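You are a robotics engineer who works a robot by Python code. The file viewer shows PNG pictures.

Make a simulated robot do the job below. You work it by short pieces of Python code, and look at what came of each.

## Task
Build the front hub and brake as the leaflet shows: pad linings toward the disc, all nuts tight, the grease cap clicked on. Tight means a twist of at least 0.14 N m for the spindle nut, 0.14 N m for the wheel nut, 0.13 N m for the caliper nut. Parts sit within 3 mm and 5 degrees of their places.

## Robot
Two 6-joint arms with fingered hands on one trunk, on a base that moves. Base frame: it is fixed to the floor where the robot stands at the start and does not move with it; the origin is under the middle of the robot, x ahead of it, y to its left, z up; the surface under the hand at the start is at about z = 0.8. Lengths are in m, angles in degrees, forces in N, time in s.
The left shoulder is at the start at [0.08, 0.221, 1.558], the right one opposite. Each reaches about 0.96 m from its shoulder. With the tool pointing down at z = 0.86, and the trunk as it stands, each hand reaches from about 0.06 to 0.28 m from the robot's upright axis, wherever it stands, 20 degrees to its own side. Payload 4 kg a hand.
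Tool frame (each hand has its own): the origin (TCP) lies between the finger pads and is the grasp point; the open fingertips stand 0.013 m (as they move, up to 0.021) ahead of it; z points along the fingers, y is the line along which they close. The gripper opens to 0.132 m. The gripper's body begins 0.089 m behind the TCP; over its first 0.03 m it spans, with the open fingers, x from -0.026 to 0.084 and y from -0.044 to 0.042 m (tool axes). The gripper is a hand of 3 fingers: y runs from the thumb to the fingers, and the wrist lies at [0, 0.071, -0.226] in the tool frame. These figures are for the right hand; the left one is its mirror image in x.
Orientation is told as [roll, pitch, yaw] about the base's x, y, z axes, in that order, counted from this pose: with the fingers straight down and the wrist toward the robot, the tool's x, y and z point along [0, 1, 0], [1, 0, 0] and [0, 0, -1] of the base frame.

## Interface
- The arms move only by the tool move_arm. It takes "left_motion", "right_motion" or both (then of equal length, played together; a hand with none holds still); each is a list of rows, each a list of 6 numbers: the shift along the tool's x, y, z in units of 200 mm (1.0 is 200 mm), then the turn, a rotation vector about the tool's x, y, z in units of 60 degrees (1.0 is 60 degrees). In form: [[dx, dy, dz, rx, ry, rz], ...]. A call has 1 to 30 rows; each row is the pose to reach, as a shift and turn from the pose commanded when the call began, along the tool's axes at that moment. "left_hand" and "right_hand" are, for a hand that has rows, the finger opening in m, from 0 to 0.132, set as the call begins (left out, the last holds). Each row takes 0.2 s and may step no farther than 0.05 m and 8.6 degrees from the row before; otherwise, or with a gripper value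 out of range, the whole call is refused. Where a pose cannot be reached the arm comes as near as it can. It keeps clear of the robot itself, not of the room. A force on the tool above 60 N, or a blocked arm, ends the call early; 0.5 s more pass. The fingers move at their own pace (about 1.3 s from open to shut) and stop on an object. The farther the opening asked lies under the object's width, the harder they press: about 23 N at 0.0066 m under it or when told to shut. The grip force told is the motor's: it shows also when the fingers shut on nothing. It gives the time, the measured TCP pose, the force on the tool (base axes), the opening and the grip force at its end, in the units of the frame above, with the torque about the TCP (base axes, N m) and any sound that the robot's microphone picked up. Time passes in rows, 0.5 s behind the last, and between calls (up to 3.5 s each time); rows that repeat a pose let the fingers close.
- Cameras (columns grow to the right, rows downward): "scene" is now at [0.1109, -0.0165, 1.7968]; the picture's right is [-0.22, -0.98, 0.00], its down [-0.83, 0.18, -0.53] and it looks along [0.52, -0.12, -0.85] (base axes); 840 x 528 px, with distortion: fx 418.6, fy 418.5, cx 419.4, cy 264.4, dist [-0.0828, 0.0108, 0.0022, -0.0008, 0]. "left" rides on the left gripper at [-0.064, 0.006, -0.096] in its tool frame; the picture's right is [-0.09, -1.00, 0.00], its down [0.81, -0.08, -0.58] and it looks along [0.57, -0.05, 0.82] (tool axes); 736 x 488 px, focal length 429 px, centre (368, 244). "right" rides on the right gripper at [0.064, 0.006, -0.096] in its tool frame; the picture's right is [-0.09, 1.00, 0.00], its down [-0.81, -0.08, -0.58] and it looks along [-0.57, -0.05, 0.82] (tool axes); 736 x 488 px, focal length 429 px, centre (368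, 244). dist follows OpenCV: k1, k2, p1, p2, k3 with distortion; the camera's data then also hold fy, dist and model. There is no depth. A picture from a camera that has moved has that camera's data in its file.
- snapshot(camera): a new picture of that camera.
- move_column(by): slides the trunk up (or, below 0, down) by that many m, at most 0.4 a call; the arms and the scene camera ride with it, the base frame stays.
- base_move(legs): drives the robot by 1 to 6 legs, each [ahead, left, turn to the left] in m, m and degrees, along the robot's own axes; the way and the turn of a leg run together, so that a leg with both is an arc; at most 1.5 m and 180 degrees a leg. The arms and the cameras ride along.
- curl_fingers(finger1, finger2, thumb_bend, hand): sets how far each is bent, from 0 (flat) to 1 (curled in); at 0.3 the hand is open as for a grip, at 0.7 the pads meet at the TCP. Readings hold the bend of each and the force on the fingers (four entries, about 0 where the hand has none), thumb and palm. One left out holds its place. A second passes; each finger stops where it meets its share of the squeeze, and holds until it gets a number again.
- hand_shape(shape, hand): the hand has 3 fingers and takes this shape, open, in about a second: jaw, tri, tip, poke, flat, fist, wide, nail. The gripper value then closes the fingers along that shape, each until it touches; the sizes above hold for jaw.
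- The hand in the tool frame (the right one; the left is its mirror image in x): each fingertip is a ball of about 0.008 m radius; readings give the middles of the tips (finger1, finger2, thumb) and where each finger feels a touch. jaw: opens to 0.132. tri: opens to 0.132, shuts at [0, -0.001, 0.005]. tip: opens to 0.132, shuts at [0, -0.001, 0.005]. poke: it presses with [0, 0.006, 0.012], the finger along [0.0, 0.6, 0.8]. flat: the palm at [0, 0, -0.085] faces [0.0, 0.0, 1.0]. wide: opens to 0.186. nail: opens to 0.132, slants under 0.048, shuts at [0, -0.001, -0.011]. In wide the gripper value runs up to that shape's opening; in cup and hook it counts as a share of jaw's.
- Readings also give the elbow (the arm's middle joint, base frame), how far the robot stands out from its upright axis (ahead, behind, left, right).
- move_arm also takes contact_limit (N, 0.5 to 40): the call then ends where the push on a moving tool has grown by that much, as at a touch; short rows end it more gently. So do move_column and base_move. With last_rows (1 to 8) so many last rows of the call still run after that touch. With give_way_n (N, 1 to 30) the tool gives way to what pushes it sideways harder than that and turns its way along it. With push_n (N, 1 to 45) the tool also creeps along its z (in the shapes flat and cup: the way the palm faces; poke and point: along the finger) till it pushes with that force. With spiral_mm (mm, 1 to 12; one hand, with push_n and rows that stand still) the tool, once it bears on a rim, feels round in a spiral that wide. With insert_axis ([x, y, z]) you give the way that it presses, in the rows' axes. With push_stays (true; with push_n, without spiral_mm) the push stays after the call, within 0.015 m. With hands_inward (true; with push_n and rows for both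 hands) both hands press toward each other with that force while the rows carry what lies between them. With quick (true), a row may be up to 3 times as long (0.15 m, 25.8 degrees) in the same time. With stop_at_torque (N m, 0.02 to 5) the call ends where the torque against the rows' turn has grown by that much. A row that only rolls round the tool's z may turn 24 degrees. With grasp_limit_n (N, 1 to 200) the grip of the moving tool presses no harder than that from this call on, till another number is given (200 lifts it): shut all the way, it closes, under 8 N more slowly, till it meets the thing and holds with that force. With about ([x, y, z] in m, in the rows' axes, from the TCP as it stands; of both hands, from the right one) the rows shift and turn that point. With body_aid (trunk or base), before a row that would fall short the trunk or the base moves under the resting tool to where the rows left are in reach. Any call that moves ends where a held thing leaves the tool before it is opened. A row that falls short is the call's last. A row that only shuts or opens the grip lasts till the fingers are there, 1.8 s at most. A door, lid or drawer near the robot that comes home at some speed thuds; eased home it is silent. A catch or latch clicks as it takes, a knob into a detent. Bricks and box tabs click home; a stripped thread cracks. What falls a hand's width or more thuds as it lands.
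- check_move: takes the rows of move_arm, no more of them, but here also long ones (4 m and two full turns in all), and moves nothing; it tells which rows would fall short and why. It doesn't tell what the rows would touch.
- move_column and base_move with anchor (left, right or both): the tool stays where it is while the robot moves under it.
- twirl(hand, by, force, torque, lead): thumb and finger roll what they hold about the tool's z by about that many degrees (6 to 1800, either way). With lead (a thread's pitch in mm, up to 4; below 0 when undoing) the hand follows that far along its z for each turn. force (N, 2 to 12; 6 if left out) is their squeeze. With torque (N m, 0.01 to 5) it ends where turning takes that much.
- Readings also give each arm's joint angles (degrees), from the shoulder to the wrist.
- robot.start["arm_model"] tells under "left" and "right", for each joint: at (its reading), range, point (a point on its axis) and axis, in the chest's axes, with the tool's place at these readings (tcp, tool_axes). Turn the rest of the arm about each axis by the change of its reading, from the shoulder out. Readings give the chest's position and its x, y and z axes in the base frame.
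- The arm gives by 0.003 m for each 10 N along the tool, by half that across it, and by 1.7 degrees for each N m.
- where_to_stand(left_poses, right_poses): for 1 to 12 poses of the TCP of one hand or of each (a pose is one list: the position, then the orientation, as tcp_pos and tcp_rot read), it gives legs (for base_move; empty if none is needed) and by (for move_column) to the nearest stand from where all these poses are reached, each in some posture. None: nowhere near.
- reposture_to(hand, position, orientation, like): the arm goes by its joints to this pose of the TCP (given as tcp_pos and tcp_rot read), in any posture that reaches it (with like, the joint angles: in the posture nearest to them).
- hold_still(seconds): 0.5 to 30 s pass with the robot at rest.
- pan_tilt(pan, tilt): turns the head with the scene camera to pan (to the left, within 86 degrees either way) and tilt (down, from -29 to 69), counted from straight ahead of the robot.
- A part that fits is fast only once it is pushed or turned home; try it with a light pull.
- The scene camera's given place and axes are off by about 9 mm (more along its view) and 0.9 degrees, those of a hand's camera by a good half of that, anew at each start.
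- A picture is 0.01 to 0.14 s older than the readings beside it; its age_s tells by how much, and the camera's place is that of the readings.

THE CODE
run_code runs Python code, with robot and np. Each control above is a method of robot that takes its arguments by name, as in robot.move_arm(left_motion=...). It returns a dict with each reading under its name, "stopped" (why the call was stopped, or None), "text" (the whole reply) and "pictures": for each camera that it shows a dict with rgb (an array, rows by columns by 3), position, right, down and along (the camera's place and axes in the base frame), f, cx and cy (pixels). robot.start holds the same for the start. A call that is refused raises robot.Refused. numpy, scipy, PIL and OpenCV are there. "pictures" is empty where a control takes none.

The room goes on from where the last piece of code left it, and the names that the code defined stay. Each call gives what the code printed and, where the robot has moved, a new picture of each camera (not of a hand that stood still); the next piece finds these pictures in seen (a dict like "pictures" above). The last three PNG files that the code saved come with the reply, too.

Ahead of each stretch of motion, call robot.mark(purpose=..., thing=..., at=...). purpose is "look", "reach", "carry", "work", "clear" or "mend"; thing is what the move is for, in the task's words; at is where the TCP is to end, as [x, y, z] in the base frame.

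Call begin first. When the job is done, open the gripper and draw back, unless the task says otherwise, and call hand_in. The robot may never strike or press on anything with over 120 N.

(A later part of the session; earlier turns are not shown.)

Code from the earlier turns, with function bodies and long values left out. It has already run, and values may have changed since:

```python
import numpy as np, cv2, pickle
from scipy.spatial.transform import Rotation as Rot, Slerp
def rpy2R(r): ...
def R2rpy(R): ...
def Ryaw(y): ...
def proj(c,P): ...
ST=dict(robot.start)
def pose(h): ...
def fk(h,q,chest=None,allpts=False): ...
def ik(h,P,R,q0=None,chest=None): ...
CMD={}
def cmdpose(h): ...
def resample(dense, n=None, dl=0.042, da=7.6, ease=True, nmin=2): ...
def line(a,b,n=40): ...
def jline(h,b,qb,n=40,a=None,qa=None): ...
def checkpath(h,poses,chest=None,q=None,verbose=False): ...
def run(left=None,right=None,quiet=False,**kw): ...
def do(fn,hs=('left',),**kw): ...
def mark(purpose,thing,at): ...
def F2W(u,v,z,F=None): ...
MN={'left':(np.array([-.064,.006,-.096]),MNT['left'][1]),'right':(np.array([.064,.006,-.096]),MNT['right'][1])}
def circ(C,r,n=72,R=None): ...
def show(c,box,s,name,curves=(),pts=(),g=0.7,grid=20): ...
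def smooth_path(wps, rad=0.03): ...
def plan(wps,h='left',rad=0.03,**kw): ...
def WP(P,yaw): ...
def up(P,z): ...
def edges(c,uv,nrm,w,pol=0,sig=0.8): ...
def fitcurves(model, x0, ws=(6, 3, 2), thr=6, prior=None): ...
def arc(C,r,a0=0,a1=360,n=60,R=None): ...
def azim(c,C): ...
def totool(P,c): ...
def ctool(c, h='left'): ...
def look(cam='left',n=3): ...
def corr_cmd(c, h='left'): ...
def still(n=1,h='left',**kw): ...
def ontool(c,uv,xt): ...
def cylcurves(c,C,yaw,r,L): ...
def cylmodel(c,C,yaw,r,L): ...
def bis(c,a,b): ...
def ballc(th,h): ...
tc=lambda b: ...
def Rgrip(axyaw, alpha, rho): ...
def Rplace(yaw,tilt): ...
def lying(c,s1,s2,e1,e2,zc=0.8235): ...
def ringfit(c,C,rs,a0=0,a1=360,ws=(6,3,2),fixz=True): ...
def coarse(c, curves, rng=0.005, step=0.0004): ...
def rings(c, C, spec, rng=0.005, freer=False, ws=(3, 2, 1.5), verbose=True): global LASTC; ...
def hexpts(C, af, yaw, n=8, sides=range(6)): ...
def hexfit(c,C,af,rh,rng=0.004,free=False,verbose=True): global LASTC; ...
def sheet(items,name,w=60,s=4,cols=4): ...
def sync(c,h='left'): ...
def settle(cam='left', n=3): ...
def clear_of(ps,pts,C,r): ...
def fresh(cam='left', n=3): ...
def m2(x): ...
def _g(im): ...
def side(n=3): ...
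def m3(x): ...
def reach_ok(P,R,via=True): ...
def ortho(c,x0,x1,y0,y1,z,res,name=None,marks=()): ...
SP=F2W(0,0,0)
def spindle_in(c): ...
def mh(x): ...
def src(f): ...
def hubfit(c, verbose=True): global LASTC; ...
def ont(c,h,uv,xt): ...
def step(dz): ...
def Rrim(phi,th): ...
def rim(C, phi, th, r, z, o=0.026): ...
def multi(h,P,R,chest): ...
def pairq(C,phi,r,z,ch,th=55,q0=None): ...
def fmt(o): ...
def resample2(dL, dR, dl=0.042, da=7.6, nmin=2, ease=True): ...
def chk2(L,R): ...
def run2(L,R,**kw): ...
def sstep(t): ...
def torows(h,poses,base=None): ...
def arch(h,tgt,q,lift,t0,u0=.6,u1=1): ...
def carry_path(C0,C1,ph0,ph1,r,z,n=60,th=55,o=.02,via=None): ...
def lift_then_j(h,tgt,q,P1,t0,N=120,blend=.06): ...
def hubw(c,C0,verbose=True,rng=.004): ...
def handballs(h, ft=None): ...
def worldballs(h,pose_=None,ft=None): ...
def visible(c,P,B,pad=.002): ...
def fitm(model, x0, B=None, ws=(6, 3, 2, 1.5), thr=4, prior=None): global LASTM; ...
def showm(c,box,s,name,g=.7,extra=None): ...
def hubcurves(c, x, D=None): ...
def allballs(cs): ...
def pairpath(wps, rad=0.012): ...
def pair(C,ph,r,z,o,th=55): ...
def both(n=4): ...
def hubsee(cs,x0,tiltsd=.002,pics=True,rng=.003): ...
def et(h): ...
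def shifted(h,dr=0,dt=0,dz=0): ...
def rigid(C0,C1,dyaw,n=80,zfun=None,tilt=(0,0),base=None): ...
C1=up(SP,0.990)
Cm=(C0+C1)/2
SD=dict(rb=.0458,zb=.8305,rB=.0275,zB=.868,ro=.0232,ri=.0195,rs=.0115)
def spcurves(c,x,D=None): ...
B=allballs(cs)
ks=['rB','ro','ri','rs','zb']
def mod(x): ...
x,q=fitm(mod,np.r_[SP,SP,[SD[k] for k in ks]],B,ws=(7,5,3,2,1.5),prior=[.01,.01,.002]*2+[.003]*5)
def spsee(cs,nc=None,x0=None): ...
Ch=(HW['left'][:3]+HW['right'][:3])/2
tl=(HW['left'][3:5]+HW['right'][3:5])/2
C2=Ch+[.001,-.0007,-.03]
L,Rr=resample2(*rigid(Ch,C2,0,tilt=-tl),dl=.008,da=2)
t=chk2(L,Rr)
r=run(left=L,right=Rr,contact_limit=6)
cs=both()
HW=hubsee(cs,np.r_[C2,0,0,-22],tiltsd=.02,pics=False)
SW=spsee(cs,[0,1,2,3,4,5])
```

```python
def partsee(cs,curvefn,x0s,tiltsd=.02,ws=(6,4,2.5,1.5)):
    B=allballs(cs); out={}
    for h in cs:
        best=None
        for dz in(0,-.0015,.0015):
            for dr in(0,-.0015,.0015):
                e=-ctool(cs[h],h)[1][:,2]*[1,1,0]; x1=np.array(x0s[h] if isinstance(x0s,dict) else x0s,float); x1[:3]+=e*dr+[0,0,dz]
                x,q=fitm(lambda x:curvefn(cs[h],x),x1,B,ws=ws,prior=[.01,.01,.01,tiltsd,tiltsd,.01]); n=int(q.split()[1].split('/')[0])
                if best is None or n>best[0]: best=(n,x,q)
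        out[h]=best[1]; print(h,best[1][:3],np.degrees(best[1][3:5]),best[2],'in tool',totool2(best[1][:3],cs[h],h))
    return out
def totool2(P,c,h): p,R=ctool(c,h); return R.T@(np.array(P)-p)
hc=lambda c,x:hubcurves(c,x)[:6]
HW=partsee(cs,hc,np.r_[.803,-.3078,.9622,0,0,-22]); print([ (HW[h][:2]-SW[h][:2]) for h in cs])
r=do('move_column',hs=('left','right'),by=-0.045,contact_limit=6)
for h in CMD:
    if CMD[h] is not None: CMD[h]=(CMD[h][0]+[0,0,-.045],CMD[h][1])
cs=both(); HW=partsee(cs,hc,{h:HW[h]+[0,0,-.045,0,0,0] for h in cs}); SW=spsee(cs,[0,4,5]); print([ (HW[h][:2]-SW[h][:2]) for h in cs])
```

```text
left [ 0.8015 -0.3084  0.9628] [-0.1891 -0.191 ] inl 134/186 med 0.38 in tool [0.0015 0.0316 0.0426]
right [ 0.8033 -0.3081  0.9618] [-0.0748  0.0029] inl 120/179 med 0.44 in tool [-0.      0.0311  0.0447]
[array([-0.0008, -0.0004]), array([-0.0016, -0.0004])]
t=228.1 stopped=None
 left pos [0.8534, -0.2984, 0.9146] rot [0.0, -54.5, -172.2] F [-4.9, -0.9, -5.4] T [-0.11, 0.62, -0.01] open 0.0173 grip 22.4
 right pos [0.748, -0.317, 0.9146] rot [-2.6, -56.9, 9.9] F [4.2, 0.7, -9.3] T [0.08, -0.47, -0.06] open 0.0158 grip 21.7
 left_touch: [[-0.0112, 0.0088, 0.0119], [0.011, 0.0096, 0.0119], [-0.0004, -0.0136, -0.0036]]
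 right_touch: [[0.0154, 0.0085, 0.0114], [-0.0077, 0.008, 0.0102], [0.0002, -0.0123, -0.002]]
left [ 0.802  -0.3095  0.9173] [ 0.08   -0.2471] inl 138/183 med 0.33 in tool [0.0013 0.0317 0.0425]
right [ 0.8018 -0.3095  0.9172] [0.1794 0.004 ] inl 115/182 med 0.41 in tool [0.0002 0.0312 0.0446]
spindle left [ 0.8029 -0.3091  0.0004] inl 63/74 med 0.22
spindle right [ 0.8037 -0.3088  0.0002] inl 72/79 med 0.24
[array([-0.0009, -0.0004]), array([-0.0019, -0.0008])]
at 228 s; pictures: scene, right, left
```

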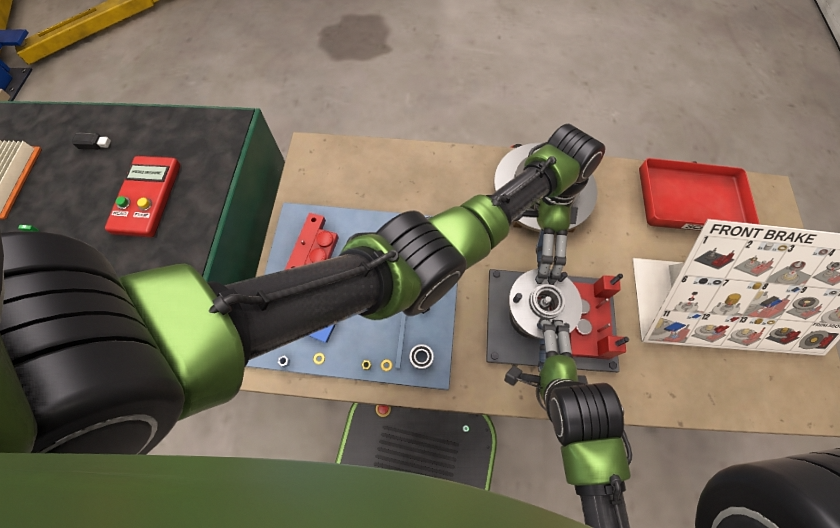

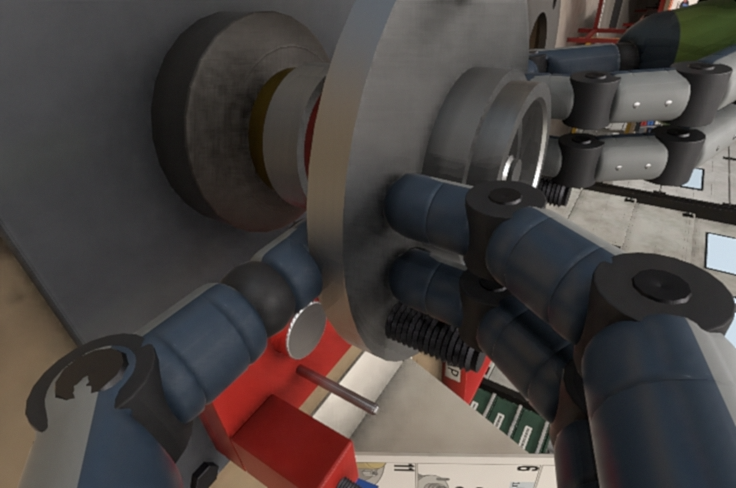

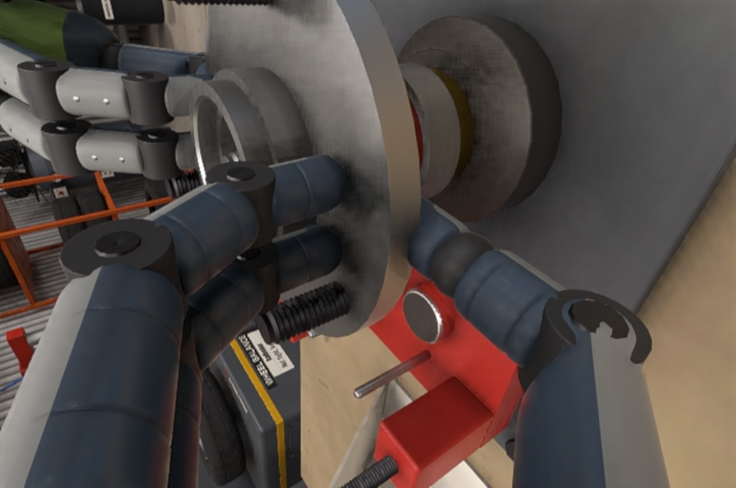

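```python
def mv(h,d,ss=(.35,.75,1,1)): p,R=cmdpose(h); return [(p+np.array(d)*s,R) for s in ss]
r=run(left=mv('left',[.0007,.0006,-.009]),right=mv('right',[.0022,.0006,-.009]),contact_limit=6)
cs=both(); HW=partsee(cs,hc,{h:HW[h]+[.0014,.0006,-.009,0,0,0] for h in cs}); SW=spsee(cs,[0,4,5]); print([ (HW[h][:2]-SW[h][:2]) for h in cs])
```

```text
!! off from commanded right [-0.0038 -0.0017  0.0027] 0.6461322619091803
t=229.0 stopped=None
 left pos [0.8559, -0.2981, 0.906] rot [0.1, -54.5, -172.1] F [-1.6, -2.6, -5.9] T [-0.09, 0.61, 0.12] open 0.0173 grip 22.9
 right pos [0.7496, -0.3176, 0.9058] rot [-2.6, -56.9, 10.0] F [2.8, 2.1, -8.0] T [0.09, -0.47, 0.07] open 0.0159 grip 22.9
 left_touch: [[-0.0122, 0.0092, 0.0116], [0.0121, 0.01, 0.0117], [-0.0001, -0.014, -0.0039]]
 right_touch: [[0.0148, 0.0075, 0.0105], [-0.0082, 0.0073, 0.012], [-0.0001, -0.0129, -0.0023]]
 left joints allow a turn about the tool's z of: [40.0, -30.0]
 right joints allow a turn about the tool's z of: [30.0, -180.0]
left [ 0.8034 -0.3081  0.908 ] [ 0.0895 -0.4129] inl 130/183 med 0.26 in tool [0.0017 0.0314 0.0426]
right [ 0.8033 -0.3087  0.9086] [ 0.0946 -0.073 ] inl 127/183 med 0.35 in tool [0.0005 0.0312 0.0446]
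spindle left [ 0.8028 -0.3085 -0.0001] inl 63/71 med 0.23
spindle right [ 0.8036 -0.3088  0.0007] inl 64/73 med 0.26
[array([0.0006, 0.0004]), array([-0.0004,  0.0001])]
at 229 s; pictures: scene, right, left
```

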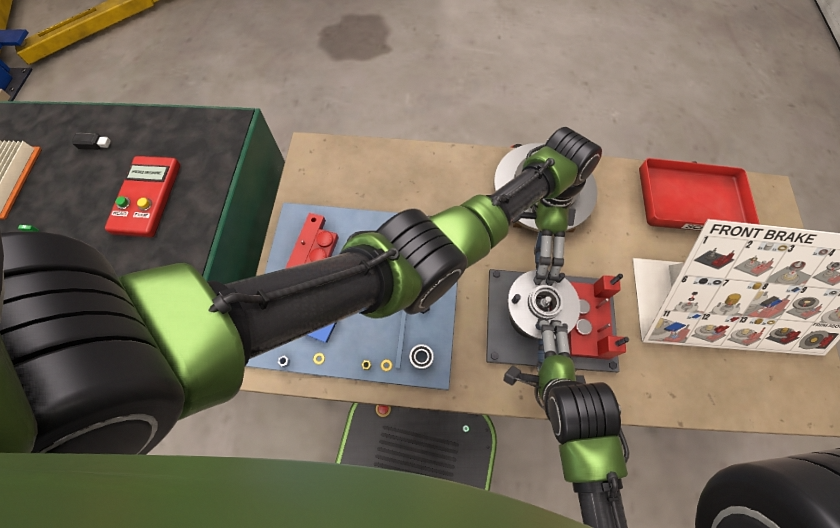

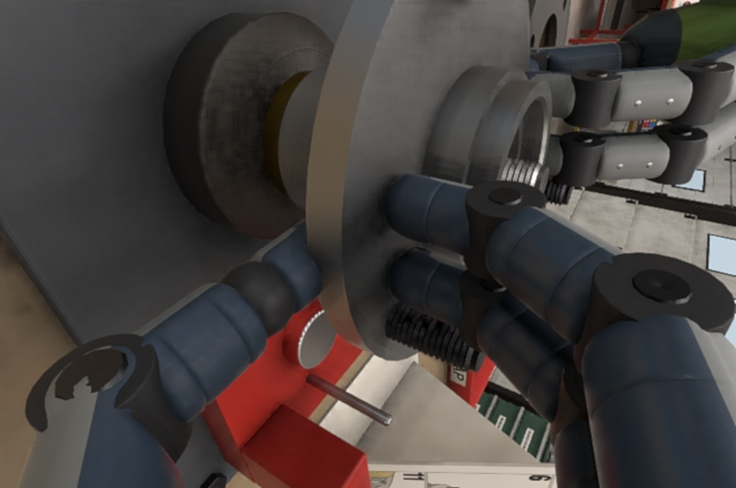

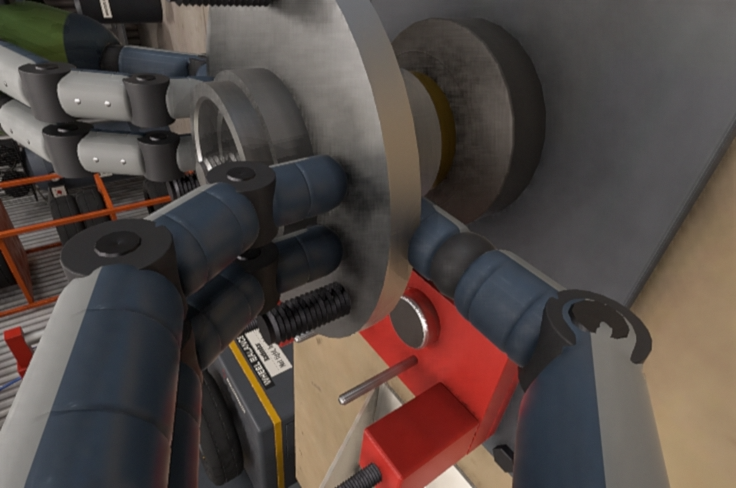

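```python
mark('work','hub',cmdpose('left')[0]+[0,0,-.03])
z0=ST['chest position'][2]
r=do('move_column',hs=('left','right'),by=-0.04,contact_limit=9); dz=r['chest position'][2]-z0; print(dz); CMD.clear()
cs=both(); HW=partsee(cs,hc,{h:HW[h]+[0,0,ctool(cs[h],h)[0][2]-.9058,0,0,0] for h in cs}); SW=spsee(cs,[0,4,5]); print([ (HW[h][:2]-SW[h][:2]) for h in cs])
```

```text
t=231.4 stopped=the force on the tool changed by as much as was asked; the commanded pose is now the measured one
 left pos [0.8559, -0.2978, 0.8838] rot [-0.6, -55.2, -171.3] F [-1.4, -0.4, -4.2] T [-0.14, 0.48, 0.06] open 0.0174 grip 23.0
 right pos [0.7505, -0.3157, 0.8818] rot [-3.0, -58.1, 10.5] F [-1.1, 1.2, -3.9] T [0.08, -0.44, 0.04] open 0.0157 grip 22.6
 left_touch: [[-0.01, 0.0096, 0.0108], [0.0133, 0.0101, 0.0127], [-0.0001, -0.013, -0.004]]
 right_touch: [[0.0151, 0.0098, 0.0101], [-0.0082, 0.0087, 0.0104], [0.0, -0.0111, -0.0027]]
-0.025800000000000045
left [ 0.8043 -0.3088  0.8855] [0.3432 0.0427] inl 138/189 med 0.36 in tool [0.0016 0.0318 0.0425]
right [ 0.8035 -0.3087  0.8851] [0.2926 0.2131] inl 114/178 med 0.42 in tool [0.0007 0.0313 0.0449]
spindle left [ 0.8029 -0.3089  0.0003] inl 56/60 med 0.17
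spindle right [ 0.8032 -0.309  -0.0001] inl 56/62 med 0.20
[array([0.0014, 0.0001]), array([0.0003, 0.0003])]
at 231 s; pictures: scene, right, left
```

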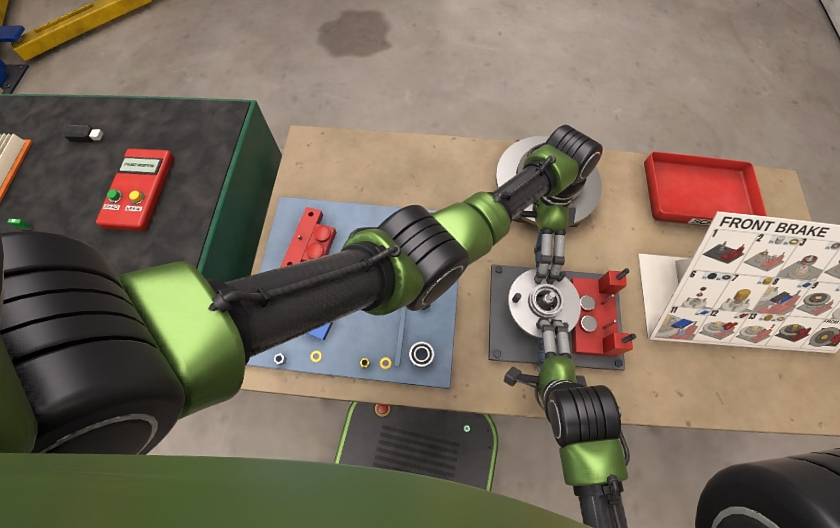

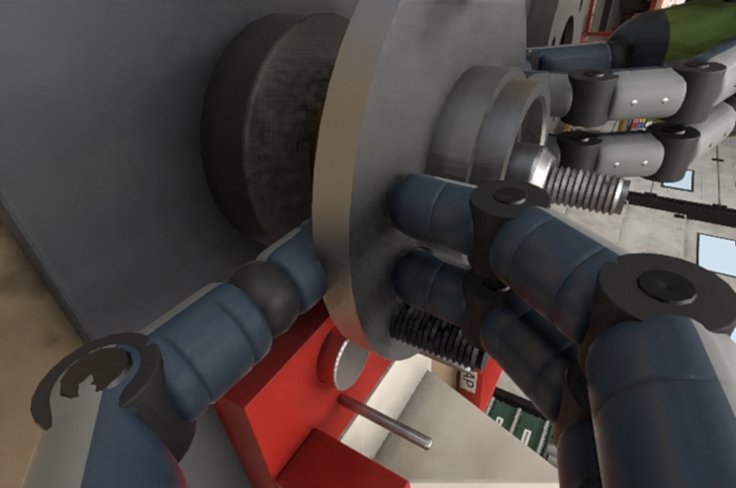

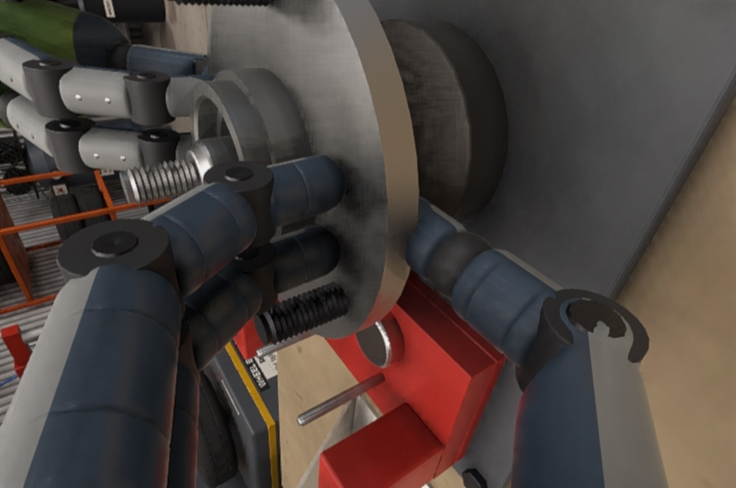

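```python
for h in cs: sync(cs[h],h)
r=run(left=mv('left',[0,0,-.006],(.3,.6,1,1,1)),right=mv('right',[0,0,-.006],(.3,.6,1,1,1)))
cs=both(); HW=partsee(cs,hc,HW)
```

```text
!! off from commanded left [0.0008 0.0003 0.0058] 0.37952529543384234
!! off from commanded right [-0.0012  0.0008  0.0056] 0.44278236236778024
t=232.5 stopped=None
 left pos [0.8573, -0.2993, 0.8834] rot [-0.5, -55.2, -171.6] F [1.0, 1.1, 7.1] T [-0.13, 0.58, -0.01] open 0.0185 grip 23.2
 right pos [0.7483, -0.3162, 0.8818] rot [-2.6, -58.5, 10.2] F [-1.3, -2.3, 6.7] T [0.21, -0.56, 0.01] open 0.0158 grip 22.8
 left_mean force: [1.86, 0.69, 5.75]
 left_touch: [[-0.0093, 0.0117, 0.0115], [0.0124, 0.0111, 0.012], [-0.0002, -0.0121, -0.0045]]
 right_mean force: [-1.85, -1.83, 5.66]
 right_touch: [[0.0148, 0.01, 0.0108], [-0.0082, 0.0101, 0.0107], [-0.0003, -0.0103, -0.0018]]
 left joints allow a turn about the tool's z of: [40.0, -20.0]
 right joints allow a turn about the tool's z of: [30.0, -180.0]
left [ 0.8044 -0.3079  0.8861] [ 0.1051 -0.0901] inl 131/182 med 0.33 in tool [0.0014 0.0323 0.0424]
right [ 0.8029 -0.3075  0.8865] [0.5084 0.1961] inl 114/180 med 0.46 in tool [0.0007 0.0318 0.0447]
at 233 s; pictures: scene
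```

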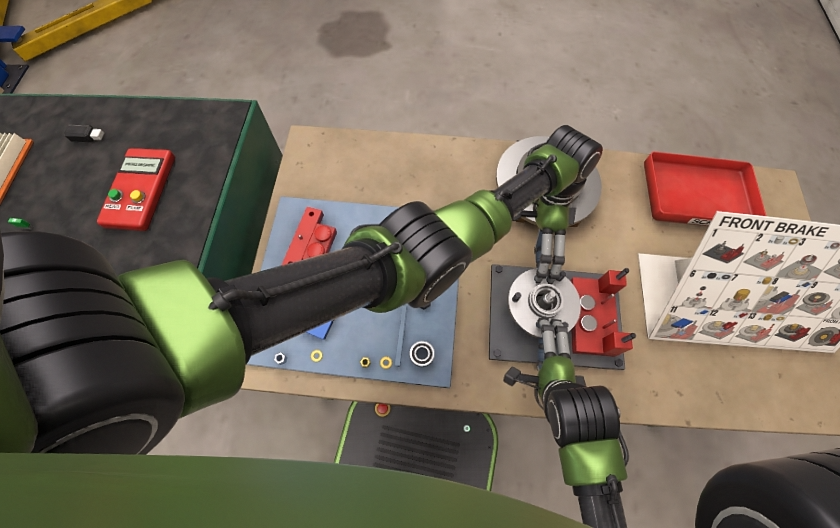

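```python
for h in cs: sync(cs[h],h)
CMD['left']=(CMD['left'][0]+[0,0,-.003],CMD['left'][1]); CMD['right']=(CMD['right'][0]+[0,0,-.003],CMD['right'][1])
seq=[(.001,.0025),(.004,.003),(.012,.003),(.026,.004),(.038,.006),(.043,.008)]
L=[shifted('left',a,0,b) for a,b in seq]; Rr=[shifted('right',a,0,b) for a,b in seq]
t=chk2(L,Rr); print(t[:200]); print(checkpath('left',L),checkpath('right',Rr))
if t.startswith('every'):
    mark('clear','hub',L[-1][0])
    r=run(left=L,right=Rr,left_hand=0.028,right_hand=0.028); print(r['chest position'],r['left_joint angles'],r['right_joint angles'])
```

```text
every row is in reach
left fingertips at the last pose, as now bent (base frame): [[0.888, -0.282, 0.895], [0.891, -0.305, 0.895], [0.905, -0.291, 0.872]]
right fingertips at the last pose, as now ben
{'err': np.float64(5.3), 'margin': np.float64(10.1), 'jump': np.float64(12.3), 'elbow': 12, 'q': array([ -33.,   57.,    0.,   12.,   10.,  -80., -141.])} {'err': np.float64(0.0), 'margin': np.float64(11.9), 'jump': np.float64(2.9), 'elbow': 133, 'q': array([-24., -53.,   0., 135.,  -7., -64.,  18.])}
!! off from commanded left [-0.001  -0.0007 -0.0028] 1.1057949850092854
!! off from commanded right [ 0.0031  0.0006 -0.0028] 0.9969258118722998
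t=234.8 stopped=None
 left pos [0.8986, -0.294, 0.886] rot [0.1, -54.2, -172.1] F [-0.2, -0.4, 0.0] T [0.03, 0.01, -0.03] open 0.0271 grip 0.0
 right pos [0.7092, -0.3203, 0.8848] rot [-2.6, -57.6, 10.1] F [0.1, -0.1, 1.1] T [0.0, 0.01, -0.02] open 0.0282 grip 0.1
 left joints allow a turn about the tool's z of: [30.0, 0.0]
 right joints allow a turn about the tool's z of: [20.0, -90.0]
[0.4272, -0.1393, 1.4063] [-33.8, 54.3, 0.0, 17.8, 9.5, -82.7, -140.4] [-25.5, -53.3, 0.0, 135.2, -7.3, -65.7, 19.4]
at 235 s; pictures: scene, right, left
```

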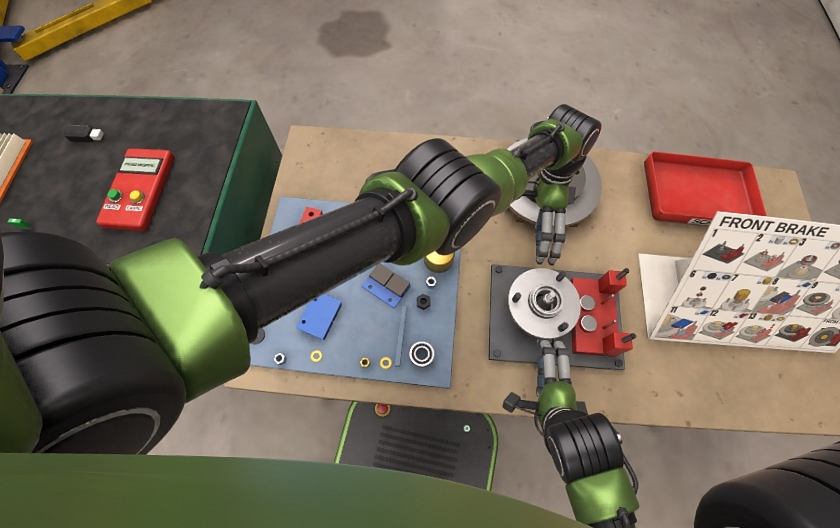

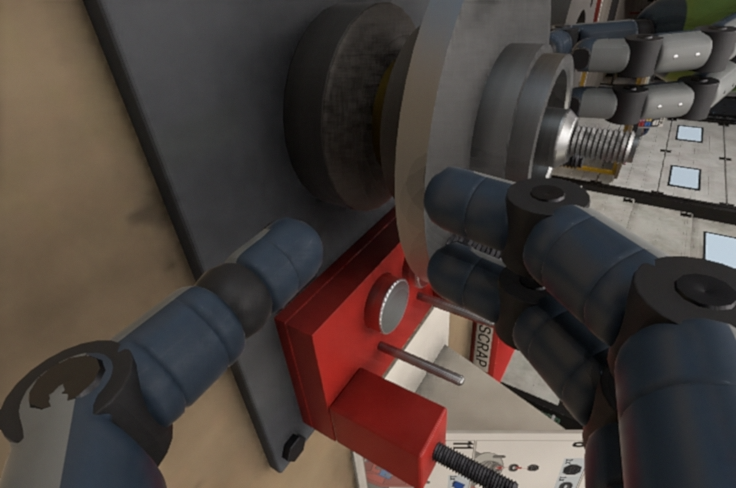

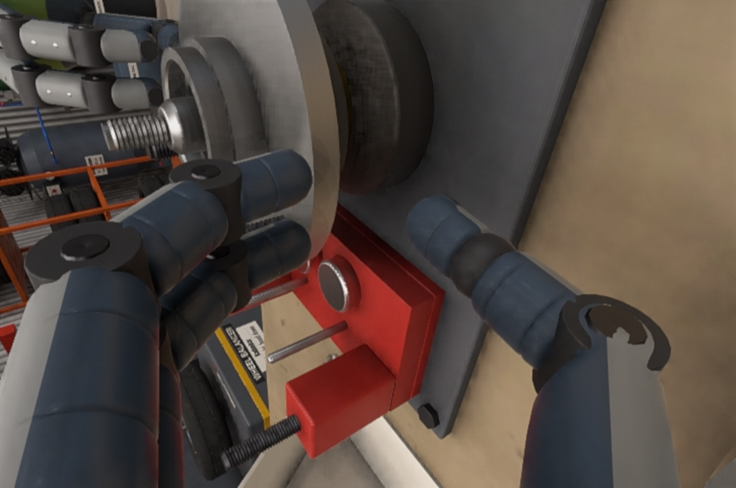

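```python
cs=both(); HW=partsee(cs,hc,np.r_[.8034,-.3078,.8858,0,0,-22]); SW=spsee(cs,[0,4,5])
S11=look('scene',4); show(S11,(490,255,610,350),8,'a.png',[circ(up(SP,.8858),.068)]+[circ(up(SP,.912)+.0566*np.array([np.cos(a),np.sin(a),0]),.005) for a in np.radians(97.85+np.array([0,120,240]))])
chn=(np.array(ST['chest position']),np.array(ST['chest axes']).T)
def yawtable(h,P,cz,ch=None):
    ch=ch or (up(chn[0],cz),chn[1]); out=[]
    for y in range(-180,180,15):
        sh=ch[0]+ch[1]@np.array([.074,.2208*(1 if h=='left' else -1),0]); az=np.degrees(np.arctan2(*(np.array(P)-sh)[1::-1])); rel=(y-az+180)%360-180
        sg=1 if h=='left' else -1
        q,e,m=ik(h,np.array(P),Ryaw(y),[sg*az,0,0,90,40*np.sin(np.radians(rel))*sg,-80,rel*.9*sg],ch)
        if e<1 and m>3 and not(q[1]<-22 and 12<q[0]<62): out.append(y)
    return out
PARTS=dict(brgK=(.67,-.104,.822),washer=(.6326,.2272,.822),nutK=(.7745,-.083,.822),cap=(.877,-.093,.84),padIn=(.787,.005,.822),n1=(.598,.163,.825),w1=(.624,.097,.815),b2=(.63,0,.822),w2=(.64,-.038,.815),spin=(.8034,-.3075,.92),spinUp=(.8034,-.3075,.98),pins=tuple(F2W(0,-.11,.87)))
for cz in(1.46,1.54):
    print('chest',cz)
    for k,P in PARTS.items():
        for h in('left',): print('  ',k,h,yawtable(h,P,cz))
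```

```text
left [ 0.8048 -0.3072  0.885 ] [-0.1516  0.3542] inl 135/177 med 0.24 in tool [0.     0.0555 0.0779]
right [ 0.8024 -0.3092  0.8862] [-0.0946  0.2353] inl 125/187 med 0.42 in tool [-0.0008  0.0523  0.079 ]
spindle left [ 0.8022 -0.309  -0.0022] inl 68/71 med 0.15
spindle right [ 0.8049 -0.31   -0.0008] inl 75/81 med 0.19
chest 1.46
   brgK left [-180, -165, -150, -135, -120, 30, 45, 60, 75, 90, 105, 120, 150, 165]
   washer left [-180, -165, 120, 135, 150, 165]
   nutK left [-180, -165, -150, -135, -120, -105, 45, 60, 75, 90, 105, 120, 135, 165]
   cap left [-180, -165, -150, -135, -120, -105, -90, 45, 60, 75, 90, 105, 120, 135, 165]
   padIn left [-180, -165, -150, -135, -120, -105, -90, 60, 75, 90, 105, 120, 135, 150]
   n1 left [-180, -165, -105, -90, -75, -60, -45, 120, 135, 150, 165]
   w1 left [-165, -150, -135, -120, -105, -90, -75, -60]
   b2 left [-180, -165, -150, -135, -120, -105, 45, 60, 75, 90, 105, 120, 135, 165]
   w2 left [-180, -165, -150, -135, -120, 30, 45, 60, 75, 90, 105, 120, 150, 165]
   spin left [-180, -165, -150, -135, 30, 45, 60, 75, 90, 105, 150, 165]
   spinUp left [-180, -165, -150, 45, 60, 75, 90, 105, 150, 165]
   pins left [-180, -165, -150, -135, 15, 30, 45, 60, 75, 90, 105, 135, 150, 165]
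chest 1.54
   brgK left [-180, -165, -150, -135, -120, -105, -90, 0, 15, 30, 45, 60, 75, 90, 105, 120, 150, 165]
   washer left [-180, -165, -30, -15, 0, 90, 105, 120, 135, 150, 165]
   nutK left [-180, -165, -150, -135, -120, -105, -90, -75, 0, 15, 30, 45, 60, 75, 90, 105, 120, 135, 165]
   cap left [-180, -165, -150, -135, -120, -105, -90, -75, -60, -45, 0, 15, 30, 45, 60, 75, 90, 105, 120, 135, 165]
   padIn left [-180, -165, -150, -135, -120, -105, -90, -75, -60, 30, 45, 60, 75, 90, 105, 120, 135, 150]
   n1 left [-180, -165, -105, -90, -75, -60, -45, 105, 120, 135, 150, 165]
   w1 left [-165, -150, -135, -120, -105, -90, -75, -60, -45, -30, -15, 0, 15]
   b2 left [-180, -165, -150, -135, -120, -105, -90, -75, 0, 15, 30, 45, 60, 75, 90, 105, 120, 135, 150, 165]
   w2 left [-180, -165, -150, -135, -120, -105, -90, -75, 0, 15, 30, 45, 60, 75, 90, 105, 120, 135, 150, 165]
   spin left [-180, -165, -150, -135, -120, -105, 0, 15, 30, 45, 60, 75, 90, 105, 120, 150, 165]
   spinUp left [-180, -165, -150, -135, 30, 45, 60, 75, 90, 105, 150, 165]
   pins left [-180, 60, 75, 90, 105, 135, 150, 165]
at 235 s; pictures: a.png
```

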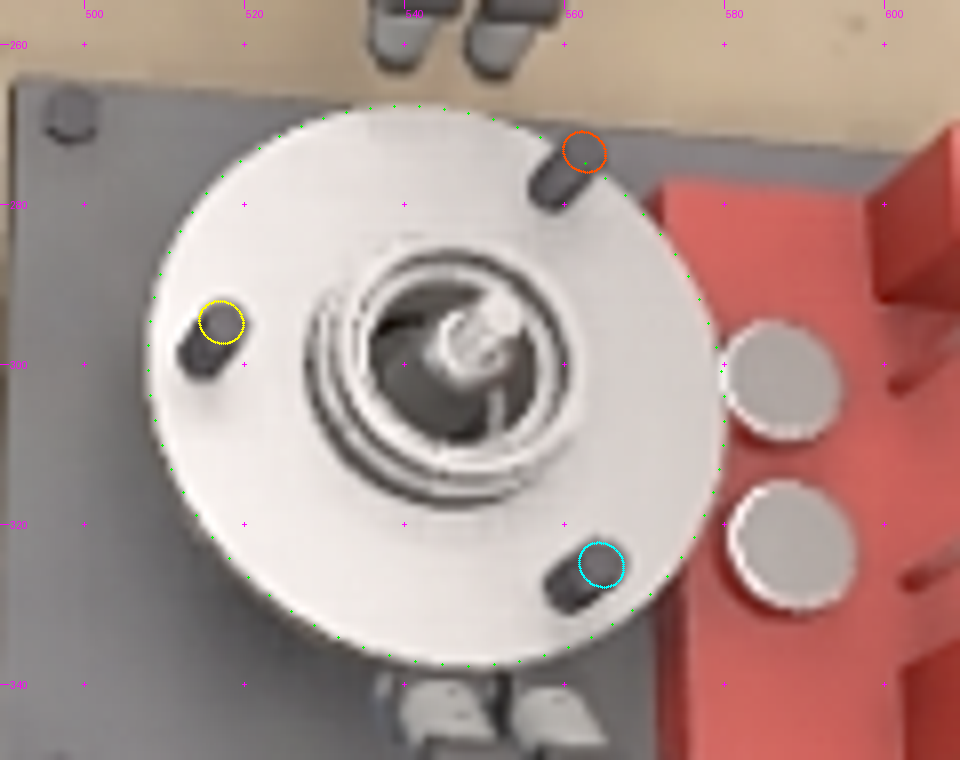

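```python
def camof(h,p,R):
    m=MN[h]; Rm=R@m[1]; c=dict(cs[h]); c['position']=p+R@m[0]; c['right'],c['down'],c['along']=Rm.T; return c
CZ3=1.52; ch3=(up(chn[0],CZ3),chn[1]); qr=np.array(ST['right_joint angles']); rng=np.random.default_rng(0); cand=[]
Bt=handballs('right'); TG=np.array([up(SP,z)+[dx,dy,0] for z in(.90,.95) for dx,dy in((0,.035),(0,-.035),(0,0))])
for i in range(60000):
    q=np.array([rng.uniform(-50,12),rng.uniform(-62,0),0,rng.uniform(95,142),rng.uniform(-60,60),rng.uniform(-108,-20),rng.uniform(-100,60)])
    p,R=fk('right',q,ch3)
    if p[2]<.89 or p[2]>1.02 or p[0]>.72 or p[1]>-.33: continue
    Bw=np.c_[p+Bt[:,:3]@R.T,Bt[:,3]]; c=camof('right',p,R)
    pts=np.vstack([Bw[:,:3],c['position'],p+R@[0,.071,-.226]])
    if np.linalg.norm(pts[:,:2]-SP[:2],axis=1).min()<.15 or pts[:,1].max()>-.29 or pts[:,2].min()<.875: continue
    if (((TG-c['position'])@c['along'])<.05).any(): continue
    uv=proj(c,TG)
    if uv[:,0].min()<40 or uv[:,0].max()>696 or uv[:,1].min()<25 or uv[:,1].max()>460 or not visible(c,TG,Bw,.004).all(): continue
    d=c['position']-up(SP,.92); el=np.degrees(np.arcsin(d[2]/np.linalg.norm(d)))
    cand.append((np.abs(q-qr).max()+.3*np.abs(q-qr).sum()+1.5*abs(el-15)+200*np.linalg.norm(d),q,p,R,el,np.linalg.norm(d),azim(c,SP)))
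cand.sort(key=lambda x:x[0]); print(len(cand))
for s_,q,p,R,el,d,az in cand[:8]: print(round(s_),np.round(q),p,np.round(R2rpy(R)),round(el),round(d,3),round(az))
```

```text
22
165 [-47. -62.   0. 122. -56. -66. -26.] [ 0.6191 -0.4056  0.9148] [-33.   0. 112.] 8 0.316 -155
178 [-41. -59.   0. 111. -59. -39.   5.] [ 0.6267 -0.333   0.8957] [-51. -27. 109.] -2 0.292 -167
185 [-47. -58.   0. 136. -38. -85. -49.] [ 0.6025 -0.3656  0.9616] [-17.  -5. 109.] 21 0.32 -163
192 [ -5. -62.   0. 133. -26. -50. -64.] [ 0.6151 -0.3369  0.958 ] [-30. -22.  98.] 17 0.307 -169
196 [-40. -45.   0. 132. -40. -97. -58.] [ 0.6451 -0.3503  0.9546] [-13.  -1. 101.] 25 0.273 -167
204 [-23. -53.   0. 135. -39. -67. -76.] [ 0.6477 -0.3568  0.961 ] [-19.  -3. 118.] 24 0.278 -159
207 [-42. -56.   0. 134. -52. -80. -65.] [ 0.6363 -0.3896  0.9684] [-15.   9. 122.] 24 0.3 -156
208 [ -1. -59.   0. 116. -55. -24. -46.] [ 0.615  -0.3457  0.894 ] [-40. -10. 110.] 1 0.302 -165
at 235 s; pictures: none, as the robot has not moved
```

```python
mark('clear','hub',pose('left')[0]+[0,0,.11])
r=do('move_column',hs=('left','right'),by=0.11); CMD.clear()
cs=both()
for h in cs: sync(cs[h],h)
S12=look('scene',4); xk=rings(S12,[.670,-.104,.823],[(.0235,0)],rng=.004,freer=True)
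PARK=(np.array([.637,-.385,.935]),rpy2R([-27,-2,116])); qp=ik('right',*PARK,[-35,-57,0,128,-48,-66,-50]); print(qp)
c=camof('right',*PARK); print(proj(c,TG),c['position'])
YW=-140; TK=WP(up(xk,.87),YW); qk=ik('left',*TK,[-45,-10,0,100,-40,-80,-80]); print(qk)
tt=np.linspace(0,1,120)
dR=line(cmdpose('right'),PARK,120)
dL=smooth_path([cmdpose('left'),(np.array([.80,-.20,.99]),Slerp([0,1],Rot.from_matrix([cmdpose('left')[1],TK[1]]))(.5).as_matrix()),WP(up(xk,.93),YW),TK],.06)[::3]; dL=dL[:-1]+[TK]
dR=[line(cmdpose('right'),PARK,400)[int(399*sstep(t/.8))] for t in np.linspace(0,1,len(dL))]
L,Rr=resample2(dL,dR,dl=.04,da=7.6); print(len(L),checkpath('left',L),checkpath('right',Rr)); print(chk2(L,Rr))
```

```text
t=236.8 stopped=None
 left pos [0.8997, -0.2938, 0.9963] rot [0.1, -54.2, -172.1] F [0.7, -0.4, 0.2] T [-0.02, 0.01, 0.02] open 0.0271 grip 0.1
 right pos [0.7094, -0.3214, 0.9939] rot [-2.6, -57.6, 10.1] F [0.0, 0.1, -0.5] T [-0.02, 0.04, 0.03] open 0.0282 grip 0.0
rings [ 0.6681 -0.1031  0.823 ] [0.0217] inl 46/60 med 0.27
(array([  42.5482,  -57.2194,    0.    ,  129.0438,   11.8647,  -27.4329, -156.4332]), np.float64(2.111304039559769e-08), np.float64(8.78058638955769))
[[425.8454 322.6163]
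 [331.9118 317.8197]
 [380.8591 320.3191]
 [436.3748 395.816 ]
 [334.8854 397.6149]
 [387.9561 396.6742]] [ 0.5448 -0.4255  0.9917]
(array([-64.3255, -18.7379,   0.    , 106.0975, -38.7465, -97.0346, -77.3238]), np.float64(1.3308195186625746e-12), np.float64(17.96536870815565))
19 {'err': np.float64(0.0), 'margin': np.float64(10.7), 'jump': np.float64(23.0), 'elbow': 39, 'q': array([-64., -19.,   0., 106., -39., -97., -77.])} {'err': np.float64(0.0), 'margin': np.float64(8.8), 'jump': np.float64(22.6), 'elbow': 129, 'q': array([  43.,  -57.,    0.,  129.,   12.,  -27., -156.])}
right hand would fall short: row 12, 13, 14, 15, 16, 17, 18, 19 (row 12: the arm would meet the robot's body; short by 0.01 m and 10.0 degrees; no clear posture reaches the last pose from here; it does with the base 0.0 m ahead and 0.1 to the left; it does with the tool turned by [-12.0, -6.0, -7.0] degrees about the base axes; with body_aid the robot looks for a place from which the rows are in reach)
left fingertips at the last pose, as now bent (base frame): [[0.643, -0.107, 0.865], [0.658, -0.126, 0.865], [0.685, -0.088, 0.866]]
right fingertips at the last pose, as now bent (base frame): [[0.621, -0.369, 0.925], [0.64, -0.359, 0.936], [0.65, -0.404, 0.93]]
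at 237 s; pictures: scene, right, left
```

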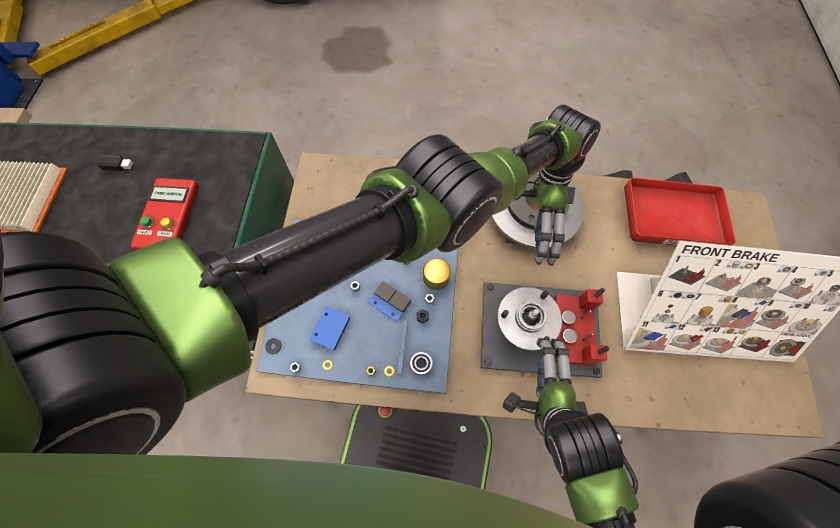

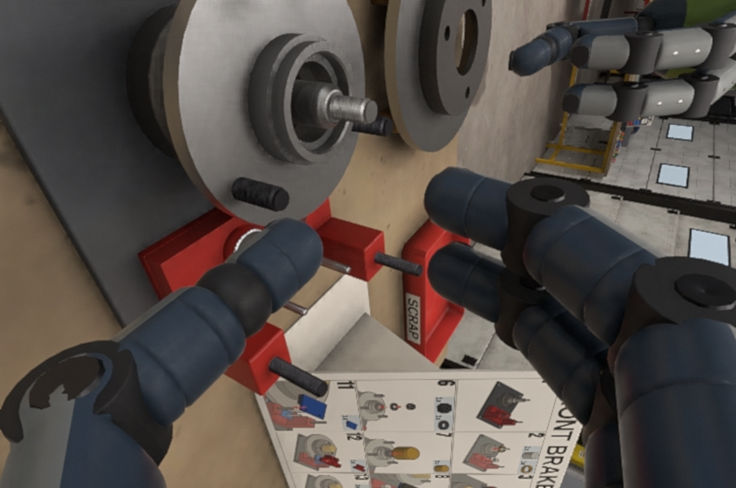

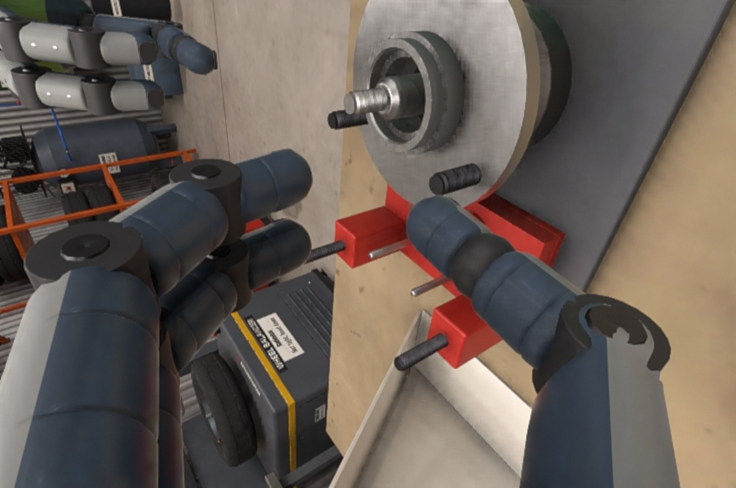

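```python
chn=(np.array(ST['chest position']),np.array(ST['chest axes']).T)
for qp in([-30,-55,0,128,-45,-62,-55],[-35,-56,0,127,-48,-66,-45],[-23,-53,0,135,-39,-67,-76],[-40,-57,0,124,-52,-64,-35]):
    p,R=fk('right',qp); u,s_,v=np.linalg.svd(R); R=u@v; c=camof('right',p,R); Bw=worldballs('right',(p,R)); d=c['position']-up(SP,.92)
    ps=resample(jline('right',(p,R),qp),12,ease=False)
    print(p,np.round(R2rpy(R)),np.round(proj(c,TG[[2,5]])).tolist(),visible(c,TG,Bw,.004).all(),'el',round(np.degrees(np.arcsin(d[2]/np.linalg.norm(d)))),'r',np.linalg.norm(Bw[:,:2]-SP[:2],axis=1).min().round(3),min(x[0][2] for x in ps).round(3),robot.check_move(right_motion=torows('right',ps))['text'][:90])
TU=WP(up(xk,.94),YW); qu=ik('left',*TU,qk[0]); print(qu)
d=jline('left',TU,qu[0],n=11)
for p,R in d: print(p,np.round(R2rpy(R)))
```

```text
[ 0.6431 -0.356   0.9264] [-26.  -4. 114.] [[354.0, 333.0], [362.0, 416.0]] True el 14 r 0.159 0.926 every row is in reach
right fingertips at the last pose, as now bent (base frame): [[0.627
[ 0.6412 -0.3683  0.9252] [-28.  -3. 110.] [[389.0, 324.0], [399.0, 404.0]] True el 12 r 0.162 0.925 every row is in reach
right fingertips at the last pose, as now bent (base frame): [[0.627
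[ 0.6466 -0.3563  0.9575] [-19.  -3. 117.] [[338.0, 320.0], [342.0, 398.0]] True el 23 r 0.157 0.958 every row is in reach
right fingertips at the last pose, as now bent (base frame): [[0.629
[ 0.6431 -0.3693  0.9177] [-33.  -3. 111.] [[386.0, 314.0], [396.0, 394.0]] True el 9 r 0.161 0.918 every row is in reach
right fingertips at the last pose, as now bent (base frame): [[0.629
(array([ -64.2865,  -19.3459,    0.    ,  118.2443,  -40.2459, -105.9271,  -84.8361]), np.float64(6.9037393880340936e-12), np.float64(9.072944786047216))
[ 0.9001 -0.2937  0.9953] [  -0.  -54. -172.]
[ 0.8746 -0.2949  0.9614] [  -7.  -50. -166.]
[ 0.847  -0.2912  0.932 ] [ -12.  -46. -161.]
[ 0.8185 -0.2823  0.9079] [ -15.  -40. -158.]
[ 0.7901 -0.2685  0.8897] [ -16.  -34. -155.]
[ 0.7627 -0.2499  0.8783] [ -16.  -28. -153.]
[ 0.7372 -0.2268  0.8742] [ -15.  -22. -151.]
[ 0.7144 -0.1999  0.878 ] [ -13.  -16. -148.]
[ 0.695  -0.1699  0.8901] [  -9.  -10. -146.]
[ 0.6795 -0.1373  0.9107] [  -5.   -5. -143.]
[ 0.6681 -0.1031  0.94  ] [   0.    0. -140.]
at 237 s; pictures: scene
```

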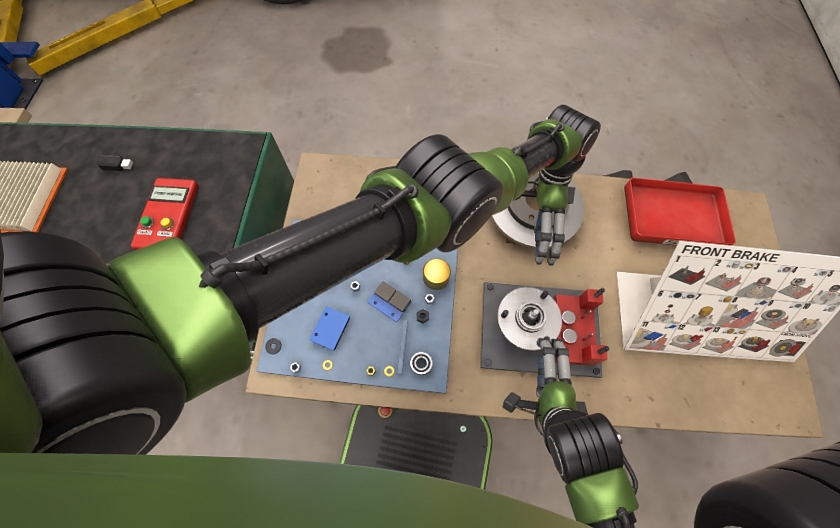

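```python
qp=[-35,-56,0,127,-48,-66,-45]; p,R=fk('right',qp); u,s_,v=np.linalg.svd(R); PARK=(p,u@v)
jl=jline('right',PARK,qp,n=400); dR=[jl[int(399*sstep(t/.85))] for t in np.linspace(0,1,len(dL))]
L,Rr=resample2(dL,dR,dl=.04,da=7.6); print(len(L),checkpath('left',L),checkpath('right',Rr)); t=chk2(L,Rr); assert t.startswith('every'),t
print(min(np.linalg.norm(worldballs('right',x)[:,:3]-up(SP,.92),axis=1).min() for x in Rr), [round(x[0][2],3) for x in L])
mark('reach','outer bearing',up(xk,.824))
r=run2(L,Rr,left_hand=0.058)
```

```text
17 {'err': np.float64(0.0), 'margin': np.float64(10.7), 'jump': np.float64(24.0), 'elbow': 40, 'q': array([-64., -19.,   0., 106., -39., -97., -77.])} {'err': np.float64(0.0), 'margin': np.float64(10.0), 'jump': np.float64(4.9), 'elbow': 127, 'q': array([-35., -56.,   0., 127., -48., -66., -45.])}
0.11801344399644413 [np.float64(0.995), np.float64(0.994), np.float64(0.993), np.float64(0.991), np.float64(0.99), np.float64(0.987), np.float64(0.984), np.float64(0.981), np.float64(0.976), np.float64(0.971), np.float64(0.966), np.float64(0.959), np.float64(0.952), np.float64(0.938), np.float64(0.913), np.float64(0.884), np.float64(0.87)]
t=241.6 stopped=None
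 left pos [0.6687, -0.104, 0.8691] rot [0.2, -0.2, -139.9] F [-0.2, 0.4, 0.3] T [0.01, 0.0, -0.04] open 0.0570 grip 0.0
 right pos [0.641, -0.3676, 0.9246] rot [-28.2, -3.2, 109.7] F [-0.1, -0.7, -0.1] T [-0.01, 0.0, 0.03] open 0.0282 grip 0.0
 left joints allow a turn about the tool's z of: [80.0, -30.0]
 right joints allow a turn about the tool's z of: [70.0, -10.0]
at 242 s; pictures: scene, right, left
```

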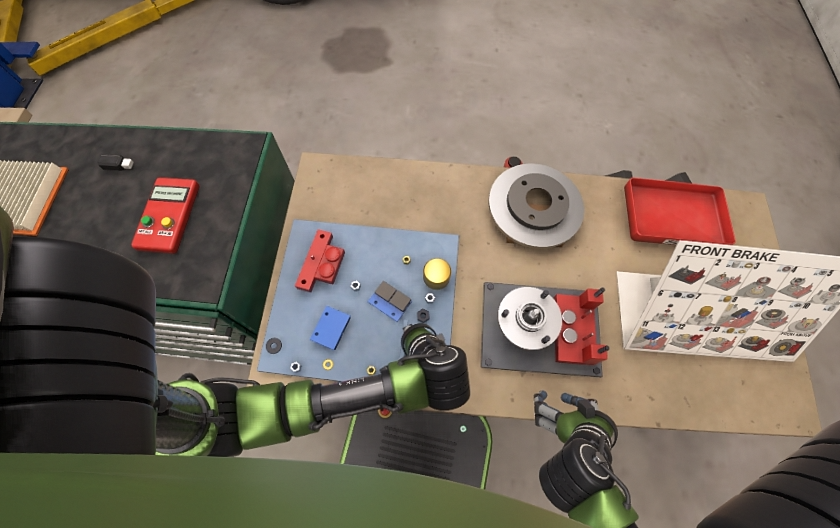

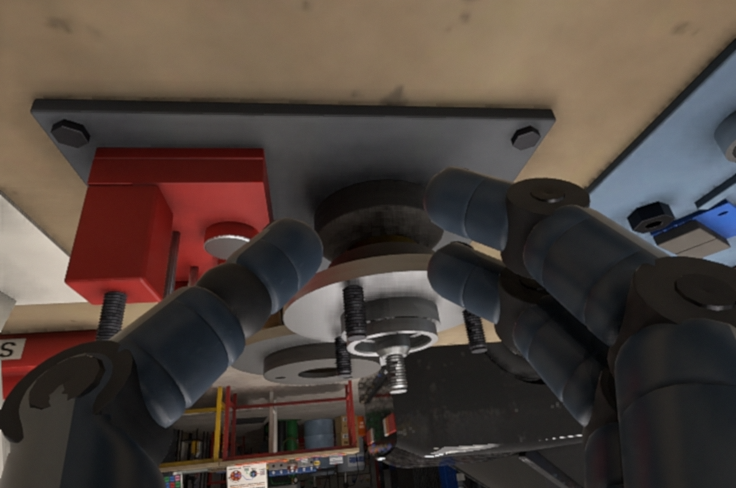

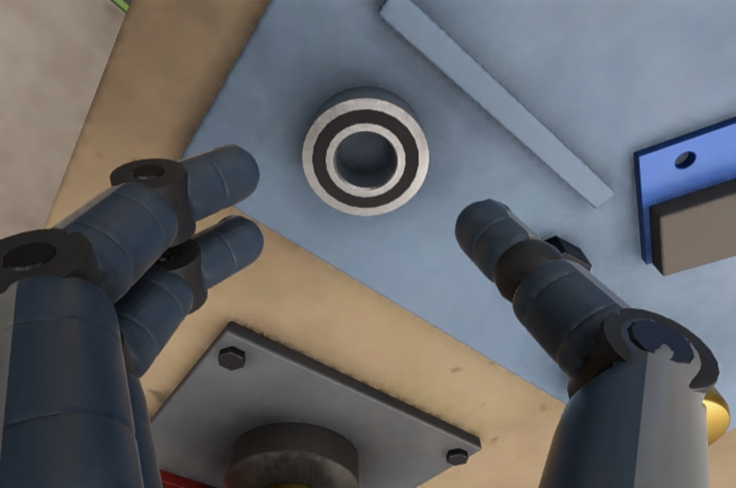

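```python
cs=both(); c=cs['left']; sync(c); cRref=cs['right']
B=allballs({'left':c})
def mod(x):
    C=x[:3]; az=azim(c,C)
    return [(c,P) for P in(arc(C,x[3]),arc(C,x[4]),arc(C,x[5]),arc(C,x[6]),arc(up(C,.808),x[3],az-50,az+50,30))]
x,q=fitm(mod,[.6681,-.1031,.823,.0228,.0192,.0143,.0112],B,ws=(5,3,2,1.5)); print(x,q); showm(c,(280,70,450,230),6,'a.png',g=1); XK=x
print(totool(x[:3],c))
HWr=partsee({'right':cRref},hc,np.r_[.8034,-.3078,.8858,0,0,-22]); showm(cRref,(270,230,500,410),5,'b.png',g=.6)
```

```text
[ 0.6698 -0.1026  0.8223  0.0222  0.0178  0.0132  0.0132] inl 112/207 med 0.67
[-0.0003 -0.002   0.0495]
right [ 0.8025 -0.3078  0.8866] [ 0.4668 -0.1007] inl 198/268 med 0.33 in tool [-0.1326 -0.0005  0.1145]
at 242 s; pictures: a.png, b.png
```

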